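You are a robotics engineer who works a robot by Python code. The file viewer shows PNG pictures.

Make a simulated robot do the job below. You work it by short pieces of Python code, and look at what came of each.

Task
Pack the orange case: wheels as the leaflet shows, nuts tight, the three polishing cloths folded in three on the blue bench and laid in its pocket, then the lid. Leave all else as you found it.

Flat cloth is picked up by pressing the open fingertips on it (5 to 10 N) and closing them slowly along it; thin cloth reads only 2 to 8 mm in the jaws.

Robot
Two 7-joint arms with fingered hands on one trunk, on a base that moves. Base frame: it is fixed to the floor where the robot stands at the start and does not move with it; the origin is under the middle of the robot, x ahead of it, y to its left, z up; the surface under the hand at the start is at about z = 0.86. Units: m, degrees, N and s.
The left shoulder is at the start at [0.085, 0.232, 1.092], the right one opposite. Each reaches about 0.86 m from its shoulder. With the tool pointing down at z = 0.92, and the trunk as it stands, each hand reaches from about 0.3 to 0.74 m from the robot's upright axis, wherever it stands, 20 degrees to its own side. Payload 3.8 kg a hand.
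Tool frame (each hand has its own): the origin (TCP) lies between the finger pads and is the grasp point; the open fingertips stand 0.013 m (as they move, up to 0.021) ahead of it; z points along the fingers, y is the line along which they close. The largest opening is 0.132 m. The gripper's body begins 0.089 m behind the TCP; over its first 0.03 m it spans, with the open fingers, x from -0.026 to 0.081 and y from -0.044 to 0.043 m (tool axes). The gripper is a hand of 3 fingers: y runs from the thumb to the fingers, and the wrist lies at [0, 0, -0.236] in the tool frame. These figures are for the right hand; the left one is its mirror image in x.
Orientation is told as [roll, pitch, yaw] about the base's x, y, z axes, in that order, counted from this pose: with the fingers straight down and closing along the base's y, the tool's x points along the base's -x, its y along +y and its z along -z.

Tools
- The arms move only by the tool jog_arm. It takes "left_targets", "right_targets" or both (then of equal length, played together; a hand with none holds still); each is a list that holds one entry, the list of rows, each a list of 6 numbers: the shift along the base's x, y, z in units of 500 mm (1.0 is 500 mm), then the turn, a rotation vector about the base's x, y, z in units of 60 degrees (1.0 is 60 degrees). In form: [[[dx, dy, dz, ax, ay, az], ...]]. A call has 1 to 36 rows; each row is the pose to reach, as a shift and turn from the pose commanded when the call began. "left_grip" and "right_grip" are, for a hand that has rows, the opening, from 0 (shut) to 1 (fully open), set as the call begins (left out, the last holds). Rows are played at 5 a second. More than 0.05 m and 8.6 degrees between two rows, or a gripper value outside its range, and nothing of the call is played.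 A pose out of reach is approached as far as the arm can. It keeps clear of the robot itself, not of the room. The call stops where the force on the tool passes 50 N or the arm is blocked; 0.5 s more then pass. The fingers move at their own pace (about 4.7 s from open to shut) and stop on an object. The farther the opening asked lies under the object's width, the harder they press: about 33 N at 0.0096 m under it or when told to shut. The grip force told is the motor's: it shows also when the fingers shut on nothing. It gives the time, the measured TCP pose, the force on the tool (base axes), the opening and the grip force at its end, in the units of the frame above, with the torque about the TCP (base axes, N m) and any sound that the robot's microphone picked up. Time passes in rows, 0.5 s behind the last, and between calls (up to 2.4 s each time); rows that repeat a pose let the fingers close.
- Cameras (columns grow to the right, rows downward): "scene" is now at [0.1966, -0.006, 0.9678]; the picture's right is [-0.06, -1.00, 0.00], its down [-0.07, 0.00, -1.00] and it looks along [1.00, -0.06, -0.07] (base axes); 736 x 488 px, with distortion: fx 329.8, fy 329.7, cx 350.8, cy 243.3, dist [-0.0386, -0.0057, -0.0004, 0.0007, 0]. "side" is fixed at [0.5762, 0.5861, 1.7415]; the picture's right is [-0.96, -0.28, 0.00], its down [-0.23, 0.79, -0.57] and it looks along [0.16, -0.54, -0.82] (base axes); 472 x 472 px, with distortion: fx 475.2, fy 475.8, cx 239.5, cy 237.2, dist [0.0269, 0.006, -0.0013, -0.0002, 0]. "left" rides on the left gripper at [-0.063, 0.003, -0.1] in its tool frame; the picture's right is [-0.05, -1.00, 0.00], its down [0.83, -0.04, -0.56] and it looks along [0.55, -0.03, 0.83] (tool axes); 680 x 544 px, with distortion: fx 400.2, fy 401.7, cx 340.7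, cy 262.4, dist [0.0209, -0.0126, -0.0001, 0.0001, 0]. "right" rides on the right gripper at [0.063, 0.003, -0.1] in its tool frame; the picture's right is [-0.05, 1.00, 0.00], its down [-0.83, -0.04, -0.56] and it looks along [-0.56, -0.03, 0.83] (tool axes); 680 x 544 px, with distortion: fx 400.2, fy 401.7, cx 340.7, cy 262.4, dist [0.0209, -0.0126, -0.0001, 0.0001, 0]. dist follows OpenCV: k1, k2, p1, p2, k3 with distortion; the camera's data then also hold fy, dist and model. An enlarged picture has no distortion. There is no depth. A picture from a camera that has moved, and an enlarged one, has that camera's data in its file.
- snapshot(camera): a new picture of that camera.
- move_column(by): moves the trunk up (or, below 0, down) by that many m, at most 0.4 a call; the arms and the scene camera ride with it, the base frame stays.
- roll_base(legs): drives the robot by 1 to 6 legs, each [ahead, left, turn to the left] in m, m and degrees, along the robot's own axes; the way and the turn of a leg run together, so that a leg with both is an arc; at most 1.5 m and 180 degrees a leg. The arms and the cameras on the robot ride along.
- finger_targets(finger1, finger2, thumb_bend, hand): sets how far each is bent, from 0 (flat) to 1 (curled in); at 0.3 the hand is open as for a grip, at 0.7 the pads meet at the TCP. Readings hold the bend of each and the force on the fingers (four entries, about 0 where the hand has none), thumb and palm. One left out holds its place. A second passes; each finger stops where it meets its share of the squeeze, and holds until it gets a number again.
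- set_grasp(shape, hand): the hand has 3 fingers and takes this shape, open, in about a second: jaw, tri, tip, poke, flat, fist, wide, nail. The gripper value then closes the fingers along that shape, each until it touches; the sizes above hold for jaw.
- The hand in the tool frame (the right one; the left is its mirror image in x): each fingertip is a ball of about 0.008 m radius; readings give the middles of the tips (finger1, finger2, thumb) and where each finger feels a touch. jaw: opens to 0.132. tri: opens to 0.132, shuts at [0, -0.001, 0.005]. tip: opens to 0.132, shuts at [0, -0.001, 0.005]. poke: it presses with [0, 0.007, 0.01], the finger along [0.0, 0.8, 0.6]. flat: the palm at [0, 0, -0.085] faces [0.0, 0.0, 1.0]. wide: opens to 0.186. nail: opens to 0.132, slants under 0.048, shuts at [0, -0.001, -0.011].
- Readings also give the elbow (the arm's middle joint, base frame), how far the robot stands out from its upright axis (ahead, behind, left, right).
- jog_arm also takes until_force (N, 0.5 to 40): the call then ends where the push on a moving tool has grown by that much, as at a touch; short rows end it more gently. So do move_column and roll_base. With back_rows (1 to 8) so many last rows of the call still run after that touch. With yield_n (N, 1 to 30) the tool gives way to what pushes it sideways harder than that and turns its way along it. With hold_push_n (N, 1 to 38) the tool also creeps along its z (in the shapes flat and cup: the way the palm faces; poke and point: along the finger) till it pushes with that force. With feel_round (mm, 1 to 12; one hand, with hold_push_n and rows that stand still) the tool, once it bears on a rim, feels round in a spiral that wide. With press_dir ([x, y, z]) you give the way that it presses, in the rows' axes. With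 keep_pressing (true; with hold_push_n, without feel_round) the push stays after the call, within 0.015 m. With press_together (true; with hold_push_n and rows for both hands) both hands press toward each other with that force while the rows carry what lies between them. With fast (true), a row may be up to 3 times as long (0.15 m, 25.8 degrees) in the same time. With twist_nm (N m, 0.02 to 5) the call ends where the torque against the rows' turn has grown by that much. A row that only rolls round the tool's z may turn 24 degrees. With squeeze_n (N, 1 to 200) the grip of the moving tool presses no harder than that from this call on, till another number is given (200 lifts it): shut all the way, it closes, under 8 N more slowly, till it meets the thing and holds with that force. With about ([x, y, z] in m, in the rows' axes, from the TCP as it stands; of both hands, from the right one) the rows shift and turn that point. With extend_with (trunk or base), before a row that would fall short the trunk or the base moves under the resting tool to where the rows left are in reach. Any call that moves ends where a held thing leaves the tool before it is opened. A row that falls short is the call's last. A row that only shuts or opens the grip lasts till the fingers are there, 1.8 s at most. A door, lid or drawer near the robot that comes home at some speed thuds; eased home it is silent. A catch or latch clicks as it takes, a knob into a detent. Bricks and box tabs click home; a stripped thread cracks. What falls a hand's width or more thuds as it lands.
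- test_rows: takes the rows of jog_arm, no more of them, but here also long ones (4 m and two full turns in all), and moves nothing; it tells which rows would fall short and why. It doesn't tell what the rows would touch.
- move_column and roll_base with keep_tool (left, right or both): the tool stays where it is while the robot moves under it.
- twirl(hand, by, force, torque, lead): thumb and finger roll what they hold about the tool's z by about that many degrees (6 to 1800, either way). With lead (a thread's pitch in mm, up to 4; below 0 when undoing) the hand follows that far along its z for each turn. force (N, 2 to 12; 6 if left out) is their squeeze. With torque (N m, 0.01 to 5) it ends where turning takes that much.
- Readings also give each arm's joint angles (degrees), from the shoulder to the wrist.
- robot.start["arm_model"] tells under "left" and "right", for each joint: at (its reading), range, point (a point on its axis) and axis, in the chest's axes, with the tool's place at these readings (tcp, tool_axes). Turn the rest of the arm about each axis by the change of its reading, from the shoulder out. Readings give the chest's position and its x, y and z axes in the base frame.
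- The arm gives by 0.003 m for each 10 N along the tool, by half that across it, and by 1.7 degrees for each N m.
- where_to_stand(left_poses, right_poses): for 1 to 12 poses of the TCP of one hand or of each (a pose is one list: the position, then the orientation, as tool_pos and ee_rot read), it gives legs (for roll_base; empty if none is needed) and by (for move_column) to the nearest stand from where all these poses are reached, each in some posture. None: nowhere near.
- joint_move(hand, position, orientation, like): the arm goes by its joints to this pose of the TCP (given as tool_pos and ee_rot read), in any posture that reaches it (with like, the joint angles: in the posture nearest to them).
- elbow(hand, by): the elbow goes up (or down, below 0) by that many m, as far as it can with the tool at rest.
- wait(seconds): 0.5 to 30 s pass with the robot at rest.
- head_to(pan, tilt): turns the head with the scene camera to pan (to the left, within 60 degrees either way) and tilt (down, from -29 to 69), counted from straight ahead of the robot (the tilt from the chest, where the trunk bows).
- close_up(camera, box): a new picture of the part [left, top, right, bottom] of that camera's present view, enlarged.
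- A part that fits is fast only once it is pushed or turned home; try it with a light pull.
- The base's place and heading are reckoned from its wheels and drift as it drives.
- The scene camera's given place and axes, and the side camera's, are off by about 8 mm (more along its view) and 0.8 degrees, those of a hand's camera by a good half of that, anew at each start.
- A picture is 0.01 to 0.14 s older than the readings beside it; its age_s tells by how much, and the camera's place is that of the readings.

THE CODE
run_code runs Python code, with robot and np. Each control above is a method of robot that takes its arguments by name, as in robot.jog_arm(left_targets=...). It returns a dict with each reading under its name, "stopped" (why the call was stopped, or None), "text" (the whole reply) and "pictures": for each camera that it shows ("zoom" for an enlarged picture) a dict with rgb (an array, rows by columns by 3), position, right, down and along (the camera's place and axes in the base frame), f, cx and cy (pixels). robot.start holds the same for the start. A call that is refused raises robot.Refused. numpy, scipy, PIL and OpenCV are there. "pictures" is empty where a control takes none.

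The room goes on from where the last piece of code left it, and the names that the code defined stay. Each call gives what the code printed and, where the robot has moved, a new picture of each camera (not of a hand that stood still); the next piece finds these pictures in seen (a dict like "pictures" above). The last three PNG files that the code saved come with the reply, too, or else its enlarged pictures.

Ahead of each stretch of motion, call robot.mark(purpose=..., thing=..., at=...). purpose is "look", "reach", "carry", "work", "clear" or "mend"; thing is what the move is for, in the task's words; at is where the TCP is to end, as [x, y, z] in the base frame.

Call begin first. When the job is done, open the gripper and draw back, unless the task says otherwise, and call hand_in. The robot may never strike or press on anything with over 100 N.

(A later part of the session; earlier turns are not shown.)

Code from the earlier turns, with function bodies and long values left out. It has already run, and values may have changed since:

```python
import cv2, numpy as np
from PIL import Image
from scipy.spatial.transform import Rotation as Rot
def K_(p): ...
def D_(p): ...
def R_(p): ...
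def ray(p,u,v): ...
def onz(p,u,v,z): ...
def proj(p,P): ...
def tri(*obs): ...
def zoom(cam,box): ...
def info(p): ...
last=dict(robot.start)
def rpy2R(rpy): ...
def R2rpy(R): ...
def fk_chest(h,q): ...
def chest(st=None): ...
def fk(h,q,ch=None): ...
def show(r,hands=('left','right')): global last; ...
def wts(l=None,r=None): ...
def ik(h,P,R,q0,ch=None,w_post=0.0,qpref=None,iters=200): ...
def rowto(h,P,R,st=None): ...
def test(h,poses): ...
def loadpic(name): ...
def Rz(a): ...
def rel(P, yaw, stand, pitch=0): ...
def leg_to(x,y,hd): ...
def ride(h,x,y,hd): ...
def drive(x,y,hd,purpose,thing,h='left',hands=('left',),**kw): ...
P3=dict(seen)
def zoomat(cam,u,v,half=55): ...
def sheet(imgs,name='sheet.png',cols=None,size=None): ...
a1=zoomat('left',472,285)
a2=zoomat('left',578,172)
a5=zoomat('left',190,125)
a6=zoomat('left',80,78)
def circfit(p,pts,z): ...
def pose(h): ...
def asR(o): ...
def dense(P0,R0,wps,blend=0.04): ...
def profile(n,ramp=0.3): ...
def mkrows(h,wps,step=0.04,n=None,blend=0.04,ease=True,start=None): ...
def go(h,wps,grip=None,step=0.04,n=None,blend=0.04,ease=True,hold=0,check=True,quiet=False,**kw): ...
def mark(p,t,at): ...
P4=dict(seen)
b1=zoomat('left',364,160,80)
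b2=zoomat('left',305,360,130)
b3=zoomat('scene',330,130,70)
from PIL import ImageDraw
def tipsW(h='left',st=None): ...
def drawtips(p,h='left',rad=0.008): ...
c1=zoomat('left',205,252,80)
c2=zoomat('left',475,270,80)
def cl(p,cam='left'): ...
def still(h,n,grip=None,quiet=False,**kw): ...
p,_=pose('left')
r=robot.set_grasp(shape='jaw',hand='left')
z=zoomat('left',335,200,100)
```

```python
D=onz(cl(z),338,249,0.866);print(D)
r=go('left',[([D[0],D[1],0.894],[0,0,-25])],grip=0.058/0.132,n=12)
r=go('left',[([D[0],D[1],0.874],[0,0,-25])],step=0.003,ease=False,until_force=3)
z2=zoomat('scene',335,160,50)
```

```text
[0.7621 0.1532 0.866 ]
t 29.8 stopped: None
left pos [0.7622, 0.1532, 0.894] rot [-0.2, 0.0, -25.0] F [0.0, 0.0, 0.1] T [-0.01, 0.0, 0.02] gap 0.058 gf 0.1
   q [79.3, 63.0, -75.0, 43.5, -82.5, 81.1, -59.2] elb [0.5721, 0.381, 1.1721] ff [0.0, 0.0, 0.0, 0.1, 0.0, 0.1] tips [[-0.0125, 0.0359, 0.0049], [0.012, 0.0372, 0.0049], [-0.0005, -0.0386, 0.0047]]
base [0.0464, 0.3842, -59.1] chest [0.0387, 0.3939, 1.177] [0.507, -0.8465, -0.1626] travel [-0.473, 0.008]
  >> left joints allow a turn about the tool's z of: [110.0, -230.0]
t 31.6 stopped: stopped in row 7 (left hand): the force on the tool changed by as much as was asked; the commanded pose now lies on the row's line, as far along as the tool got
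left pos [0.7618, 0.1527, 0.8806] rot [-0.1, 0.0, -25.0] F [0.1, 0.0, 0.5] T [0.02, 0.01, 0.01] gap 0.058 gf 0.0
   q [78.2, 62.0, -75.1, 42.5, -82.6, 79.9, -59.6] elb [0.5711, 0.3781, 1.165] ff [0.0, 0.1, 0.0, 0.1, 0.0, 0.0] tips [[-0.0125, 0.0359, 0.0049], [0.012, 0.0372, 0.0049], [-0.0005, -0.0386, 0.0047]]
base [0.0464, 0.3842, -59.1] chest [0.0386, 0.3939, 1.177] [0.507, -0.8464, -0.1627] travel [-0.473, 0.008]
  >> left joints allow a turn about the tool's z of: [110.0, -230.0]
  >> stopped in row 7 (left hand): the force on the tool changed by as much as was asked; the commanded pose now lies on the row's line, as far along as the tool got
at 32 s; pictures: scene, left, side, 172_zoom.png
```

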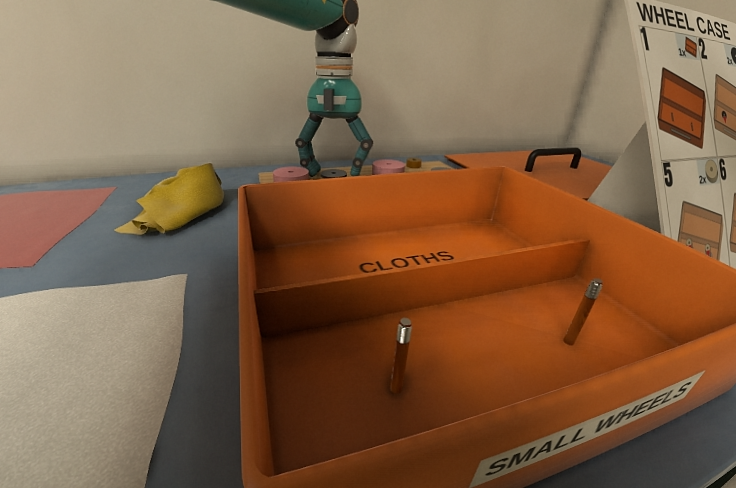

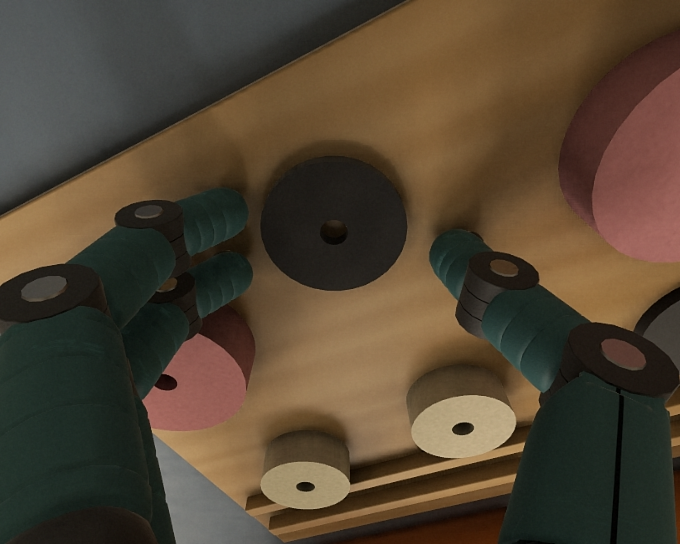

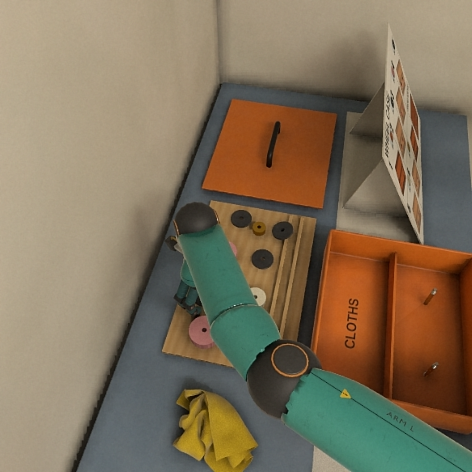

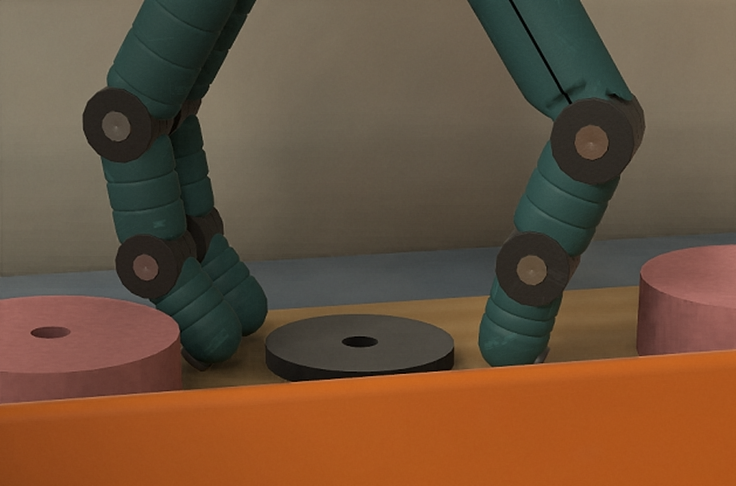

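```python
r=still('left',4,grip=0.03/0.132,squeeze_n=7,hold_push_n=2)
z=zoomat('left',340,240,150); z2=zoomat('scene',335,160,50)
```

```text
t 33.5 stopped: None
left pos [0.7618, 0.1526, 0.8815] rot [0.2, 0.0, -24.9] F [0.3, -0.2, 3.3] T [-0.03, 0.05, 0.01] gap 0.0365 gf 4.9
   q [78.4, 61.8, -75.2, 42.2, -82.7, 80.1, -59.6] elb [0.571, 0.3771, 1.1662] ff [1.9, 0.8, 0.1, 0.0, 3.1, 0.1] tips [[-0.0126, 0.0269, 0.0051], [0.0116, 0.0241, 0.0049], [-0.0001, -0.025, 0.003]]
base [0.0464, 0.3842, -59.1] chest [0.0384, 0.394, 1.177] [0.5071, -0.8465, -0.1624] travel [-0.473, 0.008]
  >> left_touch: [[-0.0096, 0.0228, 0.0101], [0.0091, 0.0209, 0.0105], [-0.0012, -0.0232, 0.0104]]
  >> left joints allow a turn about the tool's z of: [110.0, -230.0]
at 33 s; pictures: scene, left, side, 175_zoom.png, 176_zoom.png
```

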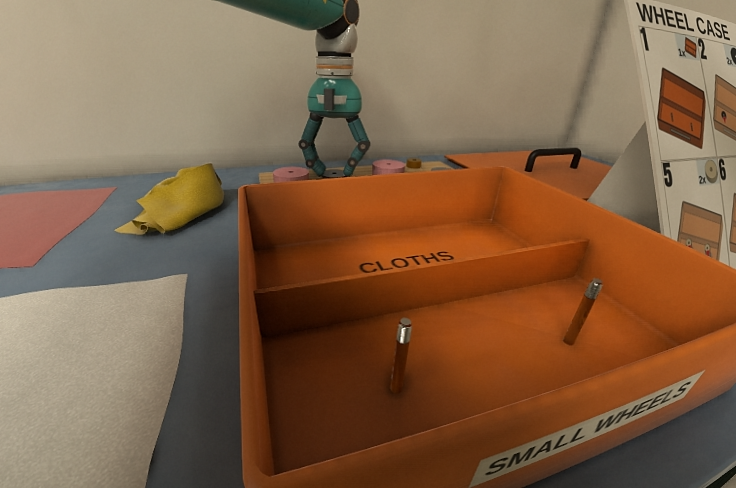

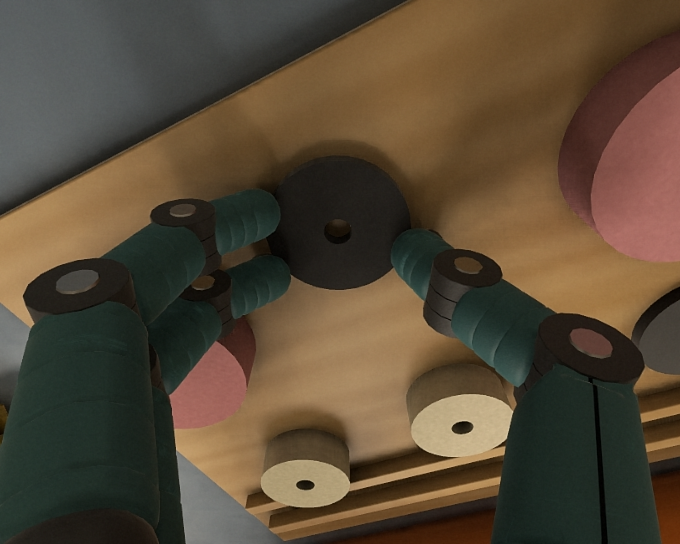

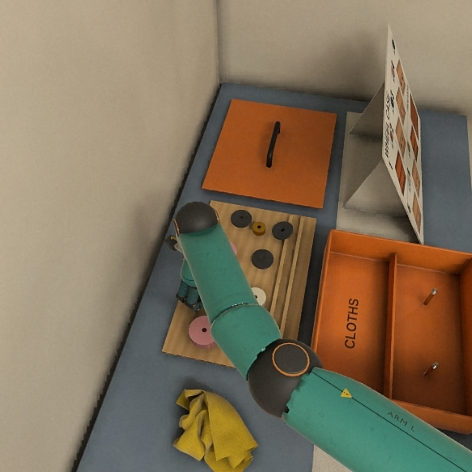

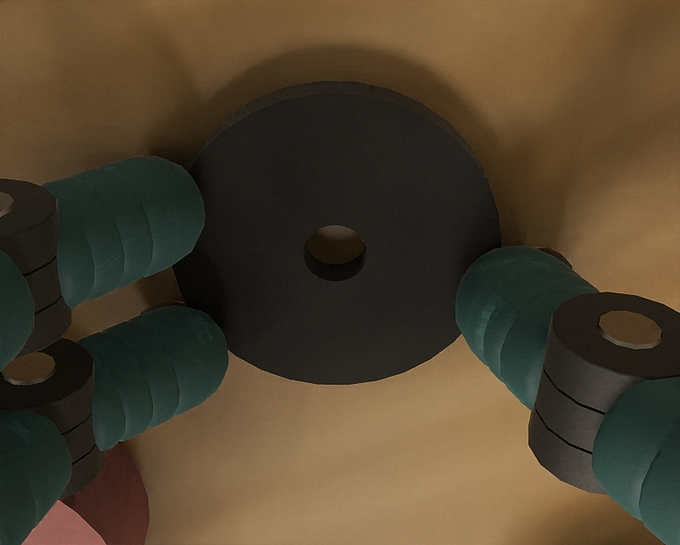

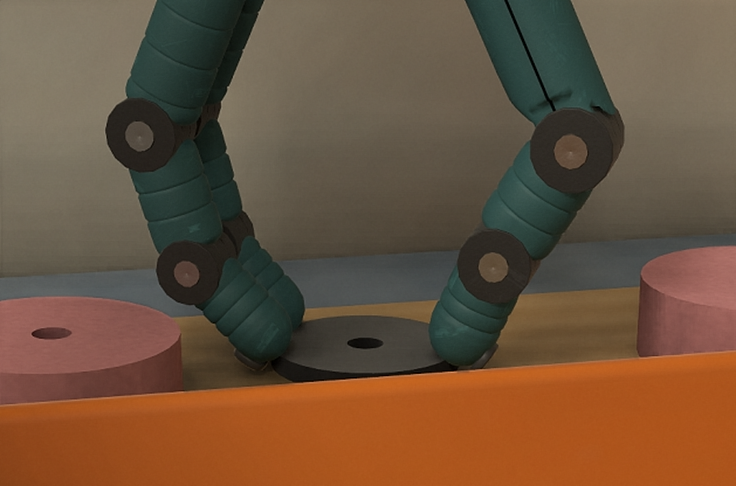

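```python
r=still('left',4,grip=0.018/0.132,squeeze_n=10,hold_push_n=5)
z=zoomat('left',340,240,150); z2=zoomat('scene',335,165,40)
```

```text
t 34.9 stopped: None
left pos [0.7619, 0.1527, 0.8815] rot [0.2, 0.0, -24.9] F [0.0, 0.2, 4.9] T [-0.01, 0.0, 0.01] gap 0.036 gf 5.1
   q [78.4, 61.8, -75.2, 42.1, -82.8, 80.1, -59.6] elb [0.5708, 0.3772, 1.165] ff [2.1, 2.2, 0.0, 0.0, 3.5, 0.0] tips [[-0.0127, 0.0264, 0.0055], [0.0122, 0.0227, 0.0036], [-0.0001, -0.025, 0.003]]
base [0.0464, 0.3842, -59.1] chest [0.0382, 0.3941, 1.177] [0.5071, -0.8465, -0.1623] travel [-0.473, 0.008]
  >> left_touch: [[-0.0105, 0.023, 0.0104], [0.0094, 0.0214, 0.0109], [-0.0008, -0.023, 0.0095]]
  >> left joints allow a turn about the tool's z of: [110.0, -230.0]
at 35 s; pictures: scene, side, 179_zoom.png, 180_zoom.png
```

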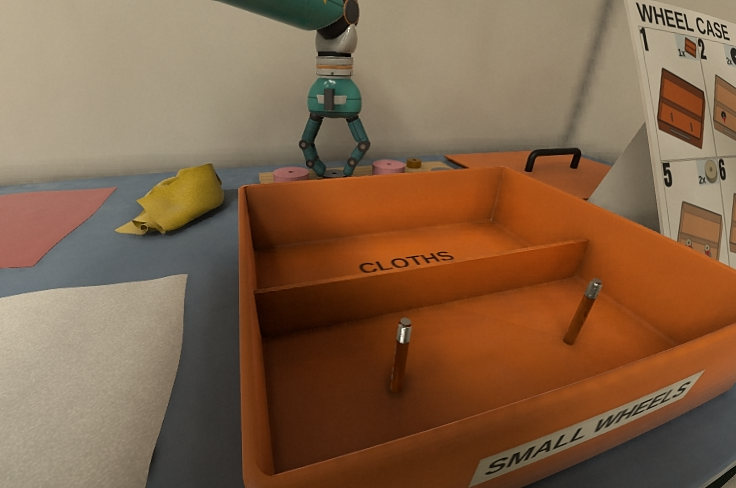

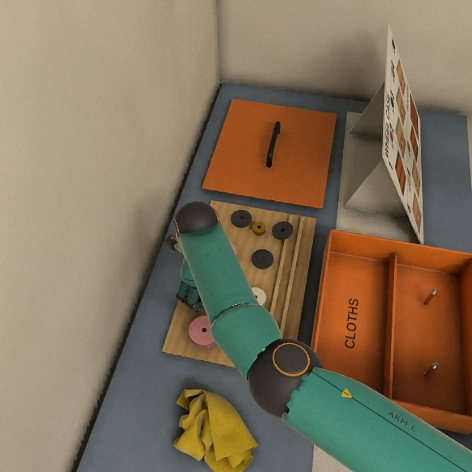

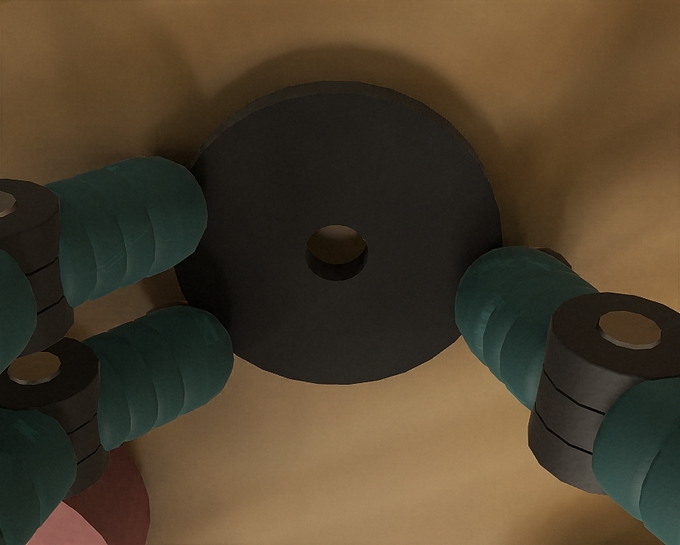

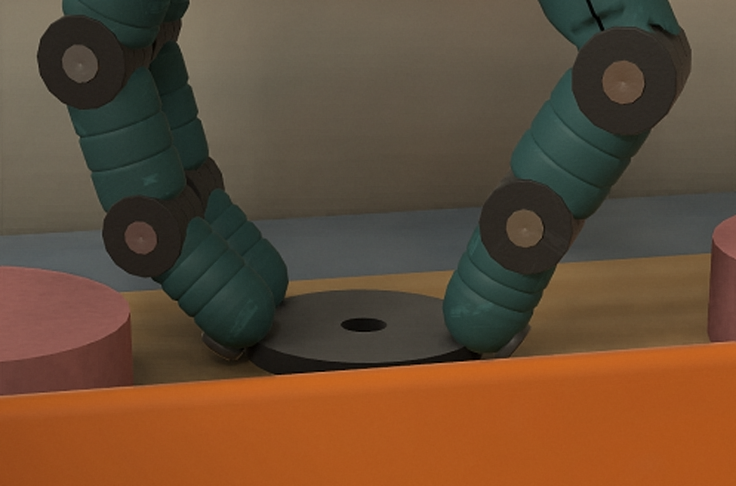

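```python
p,_=pose('left')
r=go('left',[([p[0],p[1],p[2]+0.014],None)],step=0.004,ease=False)
z=zoomat('left',340,240,150); z2=zoomat('scene',335,160,40)
```

```text
t 36.0 stopped: None
left pos [0.7617, 0.1529, 0.8933] rot [0.3, 0.0, -24.9] F [0.0, 0.0, -0.3] T [0.01, 0.01, 0.01] gap 0.0302 gf 9.0
   q [79.3, 62.8, -75.2, 43.4, -82.9, 81.2, -58.9] elb [0.572, 0.3799, 1.1719] ff [4.0, 0.1, 0.0, 0.0, 4.0, 0.0] tips [[-0.0121, 0.0246, 0.0056], [0.012, 0.0191, 0.0029], [0.0004, -0.0209, 0.0032]]
base [0.0464, 0.3842, -59.1] chest [0.0387, 0.3939, 1.177] [0.507, -0.8465, -0.1626] travel [-0.473, 0.008]
  >> left_touch: [[-0.0072, 0.0227, 0.0137], -, [-0.001, -0.0236, 0.0123]]
  >> left joints allow a turn about the tool's z of: [110.0, -230.0]
at 36 s; pictures: scene, left, side, 184_zoom.png, 185_zoom.png
```

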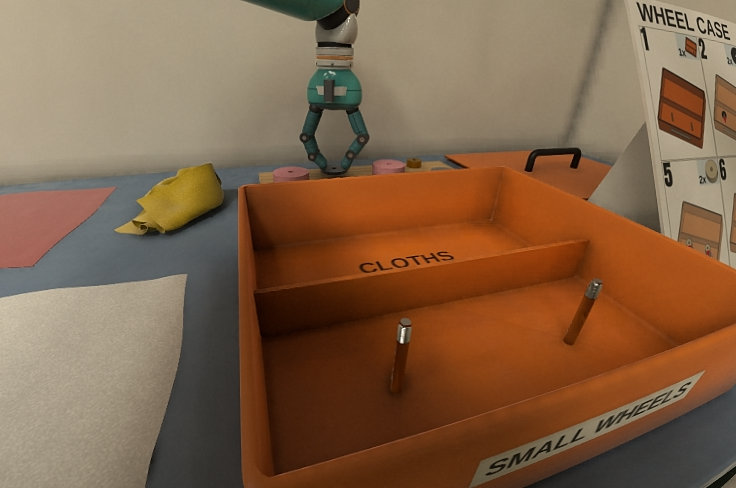

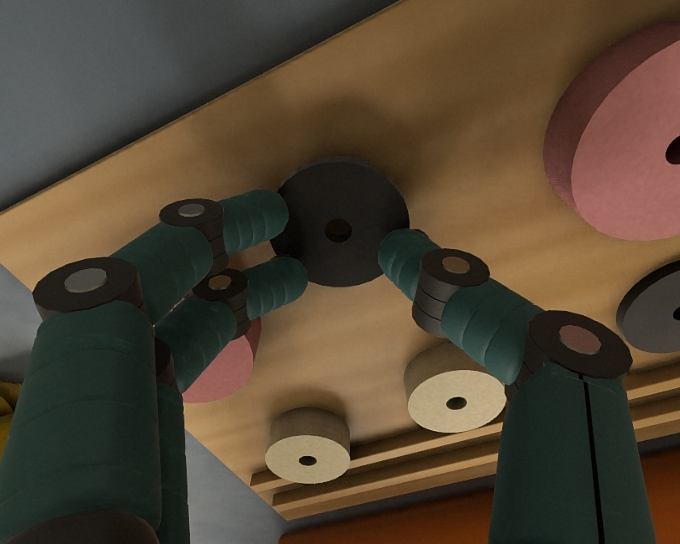

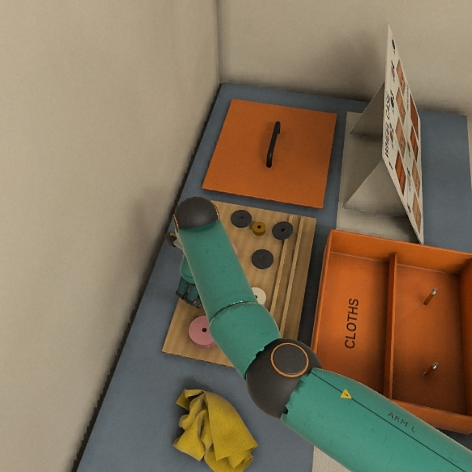

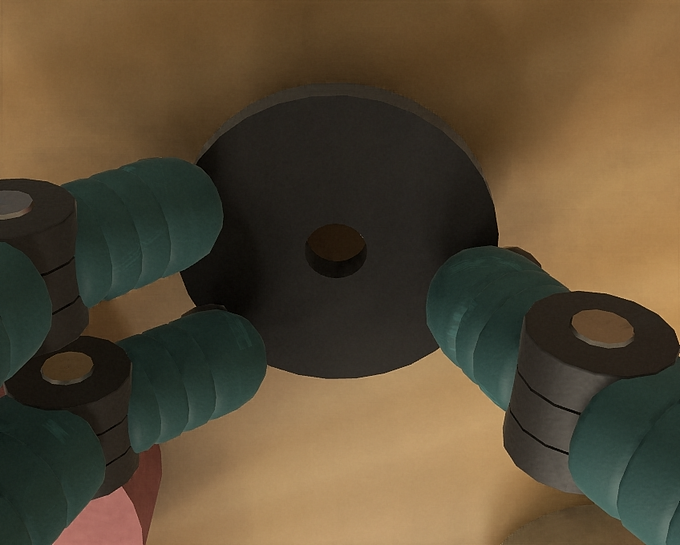

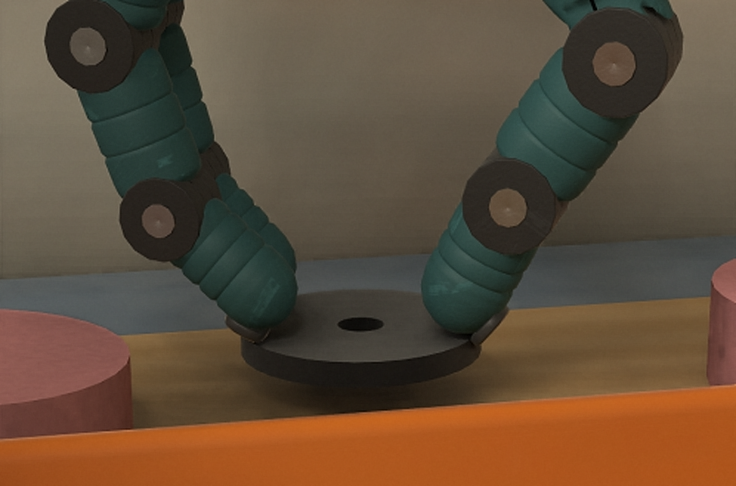

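```python
p,_=pose('left')
SL=np.array([0.3205,0.203,0.927])
mark('carry','wheels (first dark disc)',[SL[0],SL[1],0.885])
r=go('left',[([p[0]-0.005,p[1],0.925],None),([0.62,0.17,0.985],None),([0.42,0.195,1.0],None),([SL[0],SL[1],1.005],None)],step=0.028,blend=0.03,hold=1)
z=zoomat('left',340,200,150)
```

```text
t 41.1 stopped: None
left pos [0.321, 0.2036, 1.0048] rot [0.1, 0.2, -24.8] F [0.0, 0.0, 0.0] T [-0.01, -0.01, 0.01] gap 0.0302 gf 9.2
   q [96.3, 66.7, -70.0, 136.6, -78.1, 86.5, 35.2] elb [0.5651, 0.3761, 1.2529] ff [3.9, 0.0, 0.0, 0.1, 3.9, 0.0] tips [[-0.0121, 0.0246, 0.0056], [0.012, 0.0191, 0.0029], [0.0004, -0.0209, 0.0032]]
base [0.0464, 0.3842, -59.1] chest [0.039, 0.3932, 1.1764] [0.5068, -0.846, -0.1657] travel [-0.473, 0.008]
  >> left_touch: [[-0.0071, 0.0227, 0.0143], -, [-0.0011, -0.0233, 0.0125]]
  >> left joints allow a turn about the tool's z of: [210.0, -140.0]
at 41 s; pictures: scene, left, side, 189_zoom.png
```

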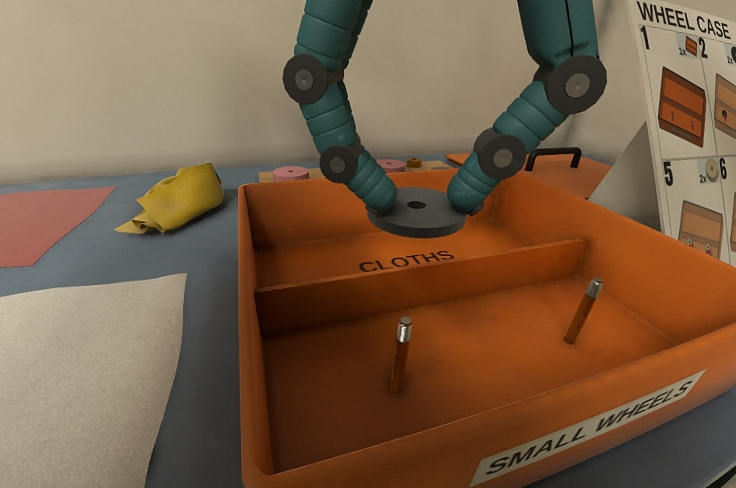

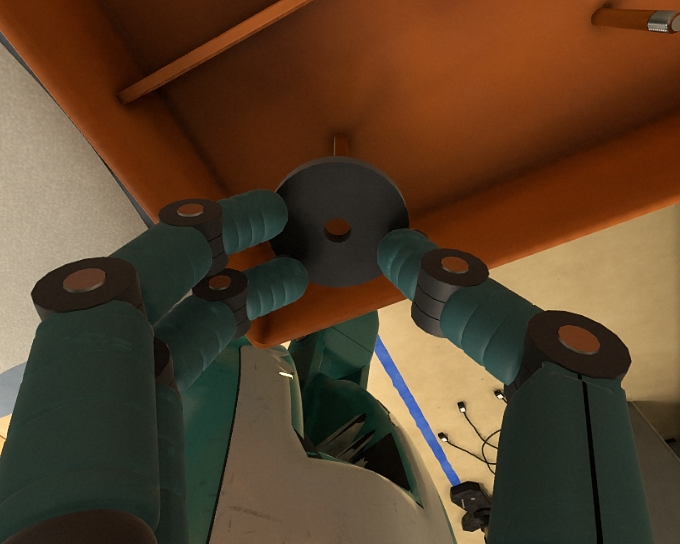

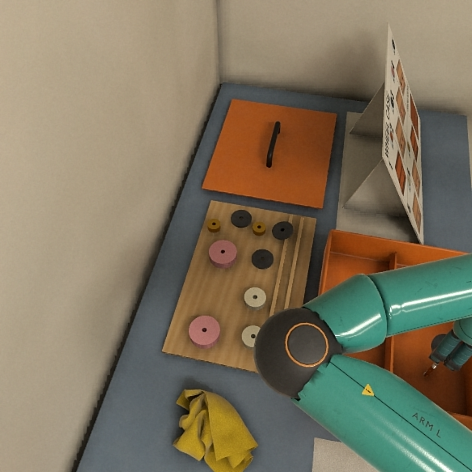

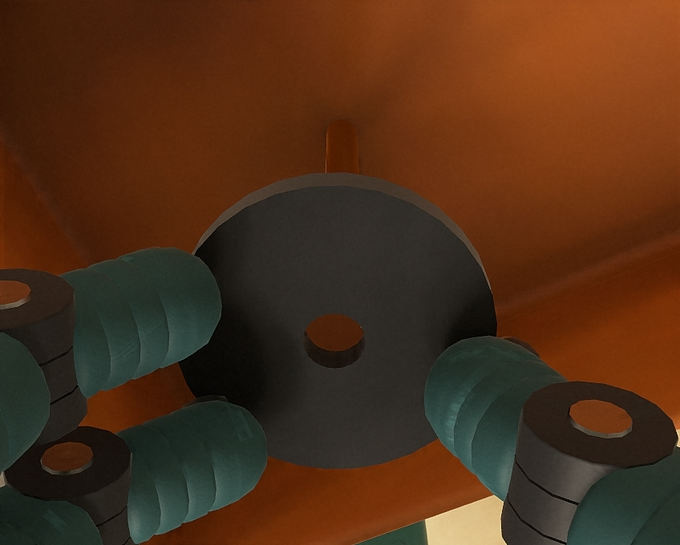

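```python
e1=zoomat('left',338,185,85); e2=zoomat('scene',415,212,60); e3=zoom('scene',[335,310,470,400]); e4=zoom('left',[580,0,680,80]); e5=zoom('scene',[530,270,650,350])
sheet([e1,e4],'s1.png'); sheet([e2,e3],'s2.png'); sheet([e5],'s3.png')
st_e=dict(last)
```

```text
at 41 s; pictures: s1.png, s2.png, s3.png
```

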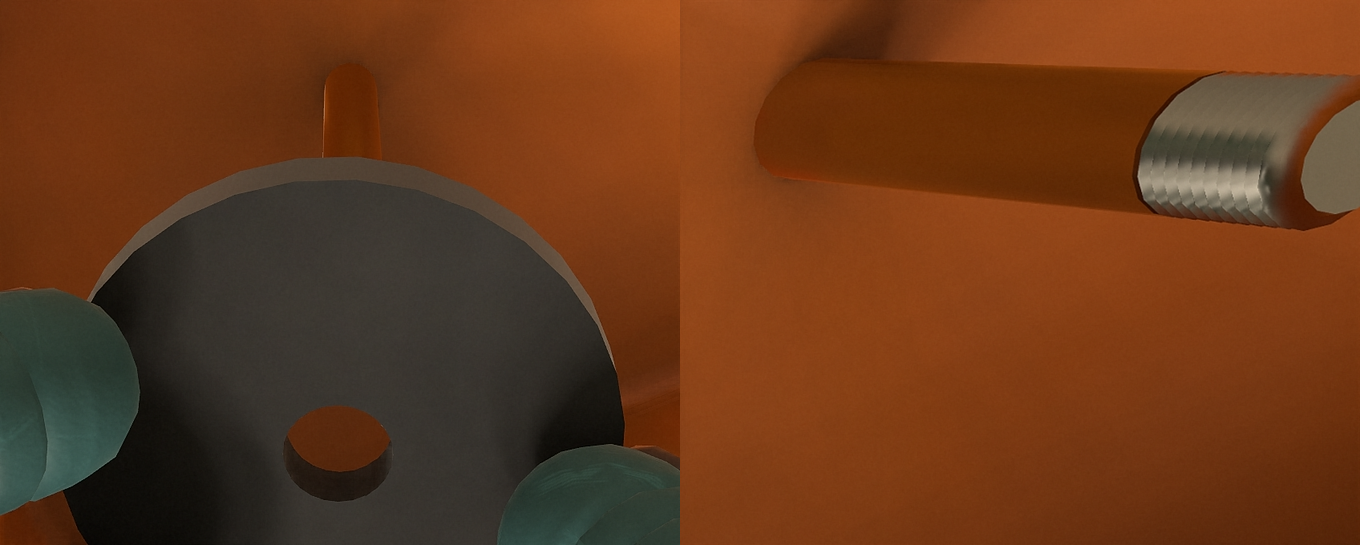

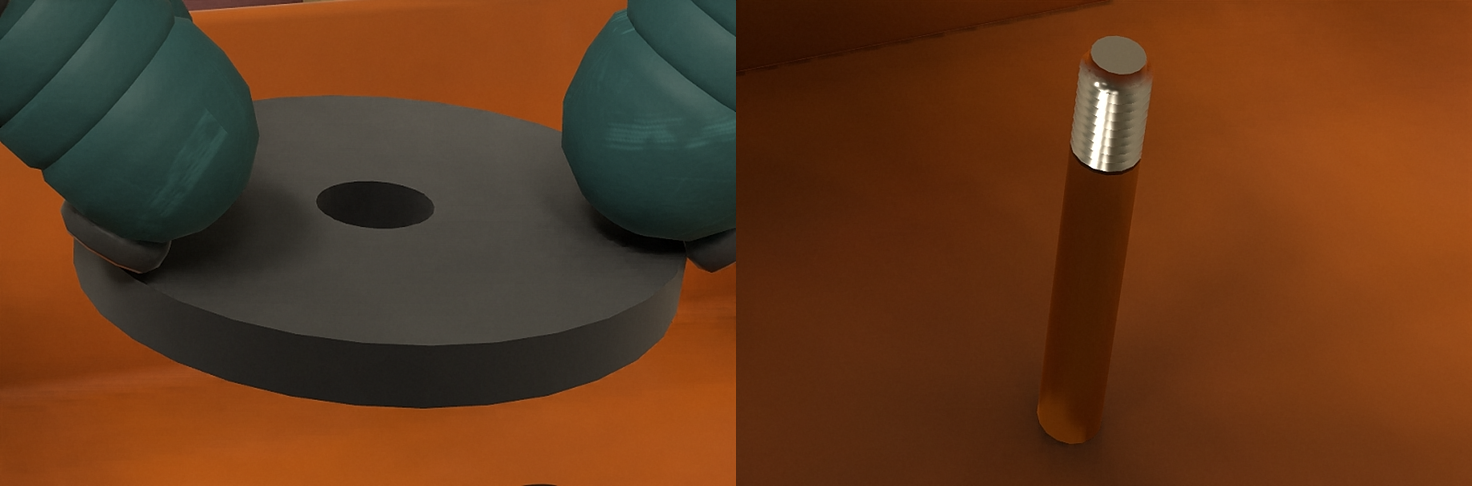

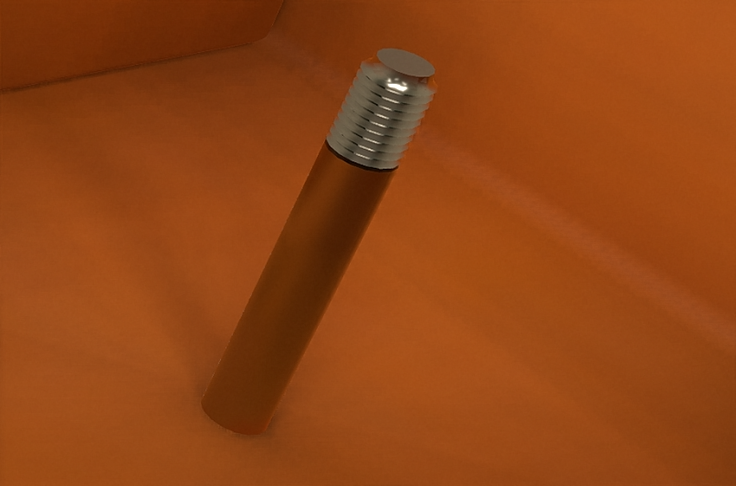

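```python
from scipy.optimize import least_squares
OBS=[]  # (cam,pic,u,v,name,group,state)
def ob(cam,p,u,v,name,grp=None,st=None,sig=1.0):
    OBS.append(dict(cam=cam,p={k:x for k,x in p.items() if k!='rgb'},u=u,v=v,name=name,grp=grp,st=st,sig=sig))
ob('left',a1,359,343,'sLt','g0');ob('left',a1,269,147,'sLb','g0',sig=2);ob('left',a2,412,330,'sRt','g0');ob('left',a2,221,188,'sRb','g0',sig=2)
ob('left',a5,338,283,'w2','g0');ob('left',a6,323,280,'p2','g0');ob('left',P3['left'],208,28,'w1','g0',sig=2)
ob('left',b2,149,313,'w2','g1');ob('left',b2,536,269,'w1','g1');ob('left',b1,337,300,'dl','g1');ob('left',P4['left'],608,215,'p1','g1',sig=2)
ob('scene',b3,168,464,'p2');ob('scene',b3,388,470,'dl');ob('scene',b3,672,423,'p1')
ob('scene',e3,383,55,'sLt');ob('scene',e3,334,417,'sLb',sig=2);ob('scene',e5,406,63,'sRt');ob('scene',e5,236,412,'sRb',sig=2)
ob('left',e1,351,88,'sLb','gS',sig=1.5);ob('left',e4,125,119,'sRb','gS',sig=3);ob('left',e4,672,155,'sRt','gS',sig=3)
ob('left',e1,337.5,453.5,'T:h1','gS',st_e);ob('scene',e2,375,204.5,'T:h1','gS',st_e)
TIPOBS=[(c1,362,143,[-0.0113,0.0381,-0.0011]),(c1,402,415,[0.0115,0.0373,-0.0006]),(c2,300,255,[0.0004,-0.0399,-0.0024])]
st_c={'left_tool_pos':[0.7574,0.1627,0.9299],'left_ee_rot':[-0.2,0,-0.2]}
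def applycal(p,t,r):
    R=R_(p);return np.array(p['position'],float)+R@t,R@Rot.from_rotvec(r).as_matrix()
def bundle(OBS,verbose=True):
    names=sorted({o['name'] for o in OBS if o['name'][0]!='s'});studs=sorted({o['name'][:-1] for o in OBS if o['name'][0]=='s'});grps=sorted({o['grp'] for o in OBS if o['grp']})
    for o in OBS:
        if 'n' not in o: o['n']=cv2.undistortPoints(np.array([[[o['u'],o['v']]]],float),K_(o['p']),D_(o['p']))[0,0];o['R']=R_(o['p']);o['o']=np.array(o['p']['position'],float)
    def unpack(x):
        cal={'left':(x[0:3],x[3:6]),'scene':(x[6:9],x[9:12])};k=14;pts={}
        for s in studs: pts[s+'t']=np.r_[x[k:k+2],x[12]];pts[s+'b']=np.r_[x[k:k+2],x[13]];k+=2
        for n in names: pts[n]=x[k:k+3];k+=3
        g={}
        for n in grps: g[n]=x[k:k+6];k+=6
        return cal,pts,g
    def res(x):
        cal,pts,g=unpack(x);r=[];Rc={c:Rot.from_rotvec(cal[c][1]).as_matrix() for c in cal};Rg={n:Rot.from_rotvec(g[n][3:]).as_matrix() for n in g}
        for o in OBS:
            t=cal[o['cam']][0];pos=o['o']+o['R']@t;R=o['R']@Rc[o['cam']];X=pts[o['name']]
            if o['name'][:2]=='T:':
                X=np.array(o['st']['left_tool_pos'])+rpy2R(o['st']['left_ee_rot'])@X
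                if o['cam']=='scene': X=X+g[o['grp']][:3]
            elif o['cam']=='left': pos=pos+g[o['grp']][:3];R=Rg[o['grp']]@R
            c=R.T@(X-pos);r+=list((c[:2]/c[2]-o['n'])/(0.0008*o['sig']))
        for p,u,v,T in TIPOBS:
            pos,R=applycal(p,*cal['left']);c=R.T@(np.array(st_c['left_tool_pos'])+rpy2R(st_c['left_ee_rot'])@np.array(T)-pos)
            r+=list((c[:2]/c[2]-np.array([(u-p['cx'])/p['f'],(v-p['cy'])/p['f']]))/0.012)
        r+=list(x[0:3]/0.004)+list(x[3:6]/0.007)+list(x[6:9]/0.007)+list(x[9:12]/0.012)
        for n in g: r+=list(g[n][:3]/(0.0001 if n=='gS' else 0.002))+list(g[n][3:]/0.003)
        if 'T:h1' in pts: r+=list((pts['T:h1']-[0,0,0.0125])/[0.002,0.001,0.001])
        return np.array(r)
    x0=np.r_[np.zeros(12),0.927,0.866,np.concatenate([[0.32,0.2 if 'L' in s else 0.055] for s in studs]),np.concatenate([[0,0,0.012] if n[:2]=='T:' else [0.7,0.15,0.875] for n in names]),np.zeros(6*len(grps))]
    s=least_squares(res,x0,x_scale=0.003);cal,pts,g=unpack(s.x)
    if verbose:
        print('cost',round(s.cost,1),'n',len(s.fun));print({k:(v[0].round(4),np.degrees(v[1]).round(2)) for k,v in cal.items()});print({k:v.round(4) for k,v in pts.items()});print({k:v.round(4) for k,v in g.items()})
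        print([(o['cam'][0],o['name'],np.round(s.fun[2*i:2*i+2],1).tolist()) for i,o in enumerate(OBS) if np.abs(s.fun[2*i:2*i+2]).max()>1.5])
    return cal,pts,g
cal,pts,g=bundle(OBS)
H=np.array(st_e['left_tool_pos'])+rpy2R(st_e['left_ee_rot'])@pts['T:h1'];print('hole',H,'stud-hole',pts['sLt']-H)
```

```text
cost 11.6 n 85
{'left': (array([ 0.0017, -0.001 , -0.0079]), array([ 0.48, -0.15,  0.53])), 'scene': (array([-0.0007,  0.0029, -0.0106]), array([ 0.54,  0.78, -0.89]))}
{'sLt': array([0.3159, 0.203 , 0.9224]), 'sLb': array([0.3159, 0.203 , 0.8623]), 'sRt': array([0.3223, 0.0527, 0.9224]), 'sRb': array([0.3223, 0.0527, 0.8623]), 'T:h1': array([-0.0016, -0.0005,  0.0134]), 'dl': array([0.7645, 0.1533, 0.8696]), 'p1': array([0.7528, 0.0509, 0.8847]), 'p2': array([0.7366, 0.2326, 0.8847]), 'w1': array([0.6599, 0.1371, 0.8798]), 'w2': array([0.6431, 0.2198, 0.8794])}
{'g0': array([-0.0004,  0.0021, -0.    ,  0.0023, -0.0004,  0.0001]), 'g1': array([-0.0005,  0.0009, -0.0007,  0.0004,  0.    , -0.0003]), 'gS': array([ 0.    , -0.    ,  0.    , -0.0037, -0.002 , -0.0012])}
[]
hole [0.3222 0.2025 0.9914] stud-hole [-0.0063  0.0005 -0.069 ]
at 41 s; pictures: none, as the robot has not moved
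```

```python
def cl(p,cam='left'):
    q=dict(p);pos,R2=applycal(p,*cal[cam]);q['position']=pos
    q['right'],q['down'],q['along']=R2[:,0],R2[:,1],R2[:,2];return q
p,_=pose('left')
r=go('left',[([p[0]-0.0063,p[1]+0.0005,0.975],None),([p[0]-0.0063,p[1]+0.0005,0.9445],None)],step=0.016,blend=0.01,hold=1)
def look2(Tt,hl=45,hs=45):
    p,R=pose('left');X=p+R@np.array(Tt)
    s=robot.snapshot(camera='scene')['pictures']['scene'];l=robot.snapshot(camera='left')['pictures']['left']
    u=proj(cl(l),X)[0];v=proj(cl(s,'scene'),X)[0]
    return zoomat('left',u[0],u[1],hl),zoomat('scene',v[0],v[1]+8,hs)
def ring(im,p,C,r,col=(255,255,0)):
    d=ImageDraw.Draw(im);q=proj(p,[np.array(C)+r*np.array([np.cos(a),np.sin(a),0]) for a in np.linspace(0,6.283,48)]);d.line([tuple(x) for x in q],fill=col,width=1)
def overlay(p,cam,rings):
    im=Image.fromarray(p['rgb'].copy())
    for C,r,col in rings: ring(im,cl(p,cam),C,r,col)
    return np.array(im)
f1,f2=look2(pts['T:h1'],56,60)
p,R=pose('left');H=p+R@pts['T:h1']
rg=[(H,0.0047,(255,255,0)),(pts['sLt'],0.0028,(0,255,0))]
sheet([overlay(f1,'left',rg),overlay(f2,'scene',rg)],'s1.png');print(H,pts['sLt'])
```

```text
t 42.4 stopped: None
left pos [0.3143, 0.2039, 0.9442] rot [0.2, -0.1, -24.9] F [-0.1, 0.0, -0.1] T [0.0, -0.01, 0.01] gap 0.0302 gf 9.1
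   q [89.7, 62.5, -75.2, 137.8, -89.8, 83.6, 38.7] elb [0.5651, 0.361, 1.2151] ff [3.9, 0.0, 0.0, 0.0, 4.0, 0.0] tips [[-0.0121, 0.0246, 0.0056], [0.012, 0.0191, 0.0029], [0.0004, -0.0209, 0.0032]]
base [0.0464, 0.3842, -59.1] chest [0.039, 0.3931, 1.1764] [0.5067, -0.846, -0.1659] travel [-0.473, 0.008]
  >> left_touch: [[-0.0072, 0.0235, 0.0147], -, [-0.0009, -0.0235, 0.013]]
  >> left joints allow a turn about the tool's z of: [210.0, -130.0]
[0.3156 0.2028 0.9308] [0.3159 0.203  0.9224]
at 42 s; pictures: scene, left, side, s1.png
```

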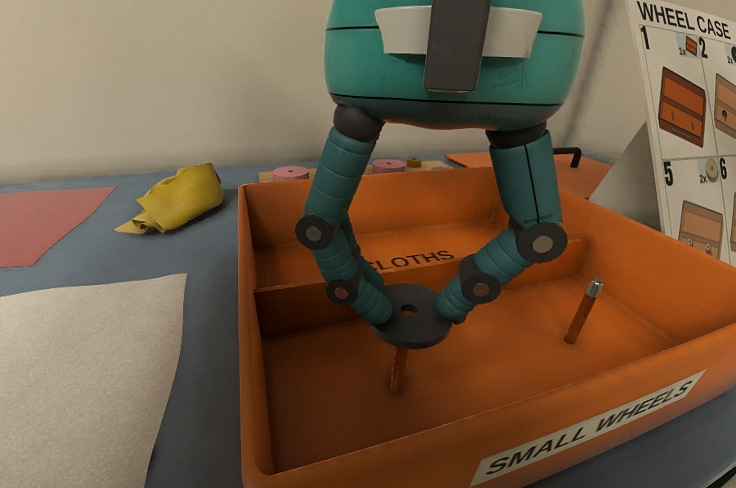

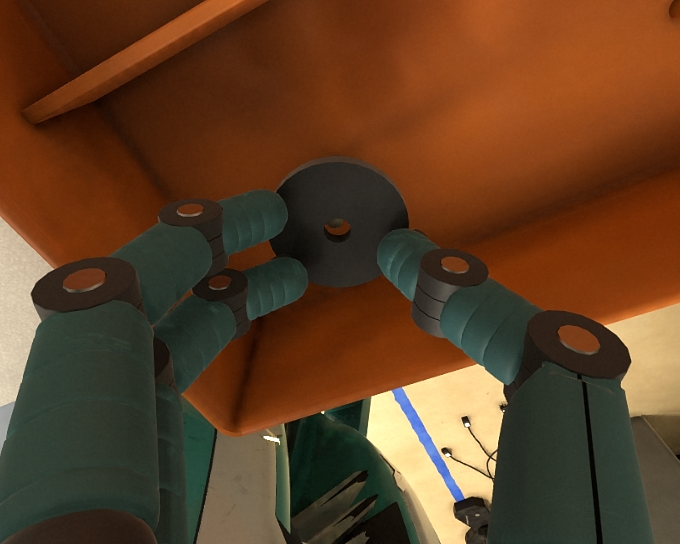

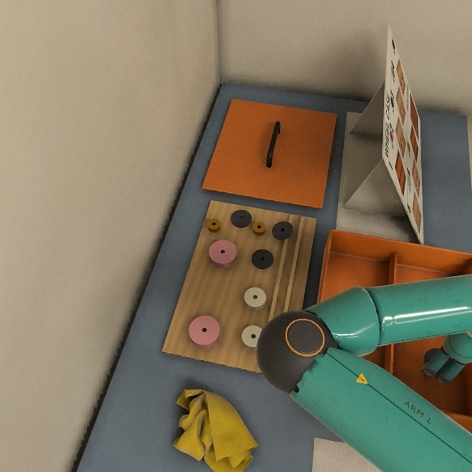

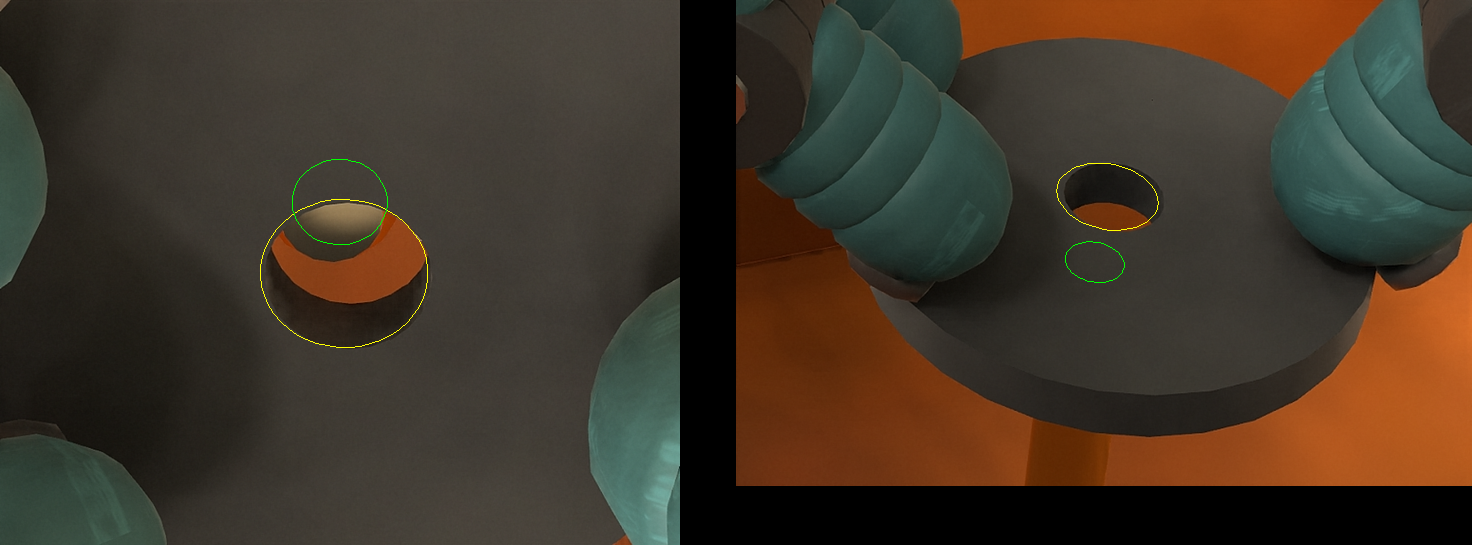

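```python
st_f=dict(last)
ob('left',f1,332,218,'sLt','gS',sig=1);ob('left',f1,344,273,'T:h1','gS',st_f);ob('scene',f2,1112-736,195.5,'T:h1','gS',st_f)
cal,pts,g=bundle(OBS)
p,R=pose('left');H=p+R@pts['T:h1'];d=pts['sLt']-H;print(d)
# commanded pose before this call
cmd=np.array([0.3147,0.2041,0.9445])
r=go('left',[([p[0]+d[0],p[1]+d[1],p[2]-0.002],None),([p[0]+d[0],p[1]+d[1],p[2]-0.016],None)],step=0.003,ease=False,blend=0,until_force=2)
f1,f2=look2(pts['T:h1'],100,80);sheet([f1,f2],'s1.png')
```

```text
cost 13.8 n 91
{'left': (array([ 0.0019, -0.0012, -0.0075]), array([ 0.4 , -0.24,  0.6 ])), 'scene': (array([-0.0009,  0.0027, -0.0108]), array([ 0.53,  0.77, -0.77]))}
{'sLt': array([0.3157, 0.2035, 0.9227]), 'sLb': array([0.3157, 0.2035, 0.8626]), 'sRt': array([0.3218, 0.0535, 0.9227]), 'sRb': array([0.3218, 0.0535, 0.8626]), 'T:h1': array([-0.0017, -0.0005,  0.0133]), 'dl': array([0.764 , 0.1533, 0.87  ]), 'p1': array([0.7521, 0.0511, 0.885 ]), 'p2': array([0.7358, 0.2326, 0.8854]), 'w1': array([0.6591, 0.1373, 0.8799]), 'w2': array([0.6424, 0.2201, 0.8795])}
{'g0': array([-0.0011,  0.0023,  0.0002,  0.0018, -0.0009,  0.0006]), 'g1': array([-0.0009,  0.001 , -0.0003,  0.0003,  0.0002, -0.0005]), 'gS': array([ 0.    , -0.    , -0.    , -0.0031, -0.0018, -0.0022])}
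[]
[ 0.      0.0007 -0.0082]
t 44.1 stopped: None
left pos [0.3144, 0.2047, 0.9286] rot [0.1, -0.2, -24.9] F [-0.1, -0.1, 0.2] T [0.02, -0.01, 0.02] gap 0.0302 gf 9.0
   q [87.8, 61.9, -76.6, 137.8, -92.9, 82.9, 39.0] elb [0.5658, 0.361, 1.204] ff [3.9, 0.0, 0.0, 0.0, 3.9, 0.0] tips [[-0.0121, 0.0246, 0.0056], [0.012, 0.0191, 0.0029], [0.0004, -0.0209, 0.0032]]
base [0.0464, 0.3842, -59.1] chest [0.039, 0.3932, 1.1764] [0.5068, -0.846, -0.1657] travel [-0.473, 0.008]
  >> left_touch: [[-0.0073, 0.023, 0.0141], -, [-0.0009, -0.0234, 0.012]]
  >> left joints allow a turn about the tool's z of: [210.0, -130.0]
at 44 s; pictures: scene, left, side, s1.png
```

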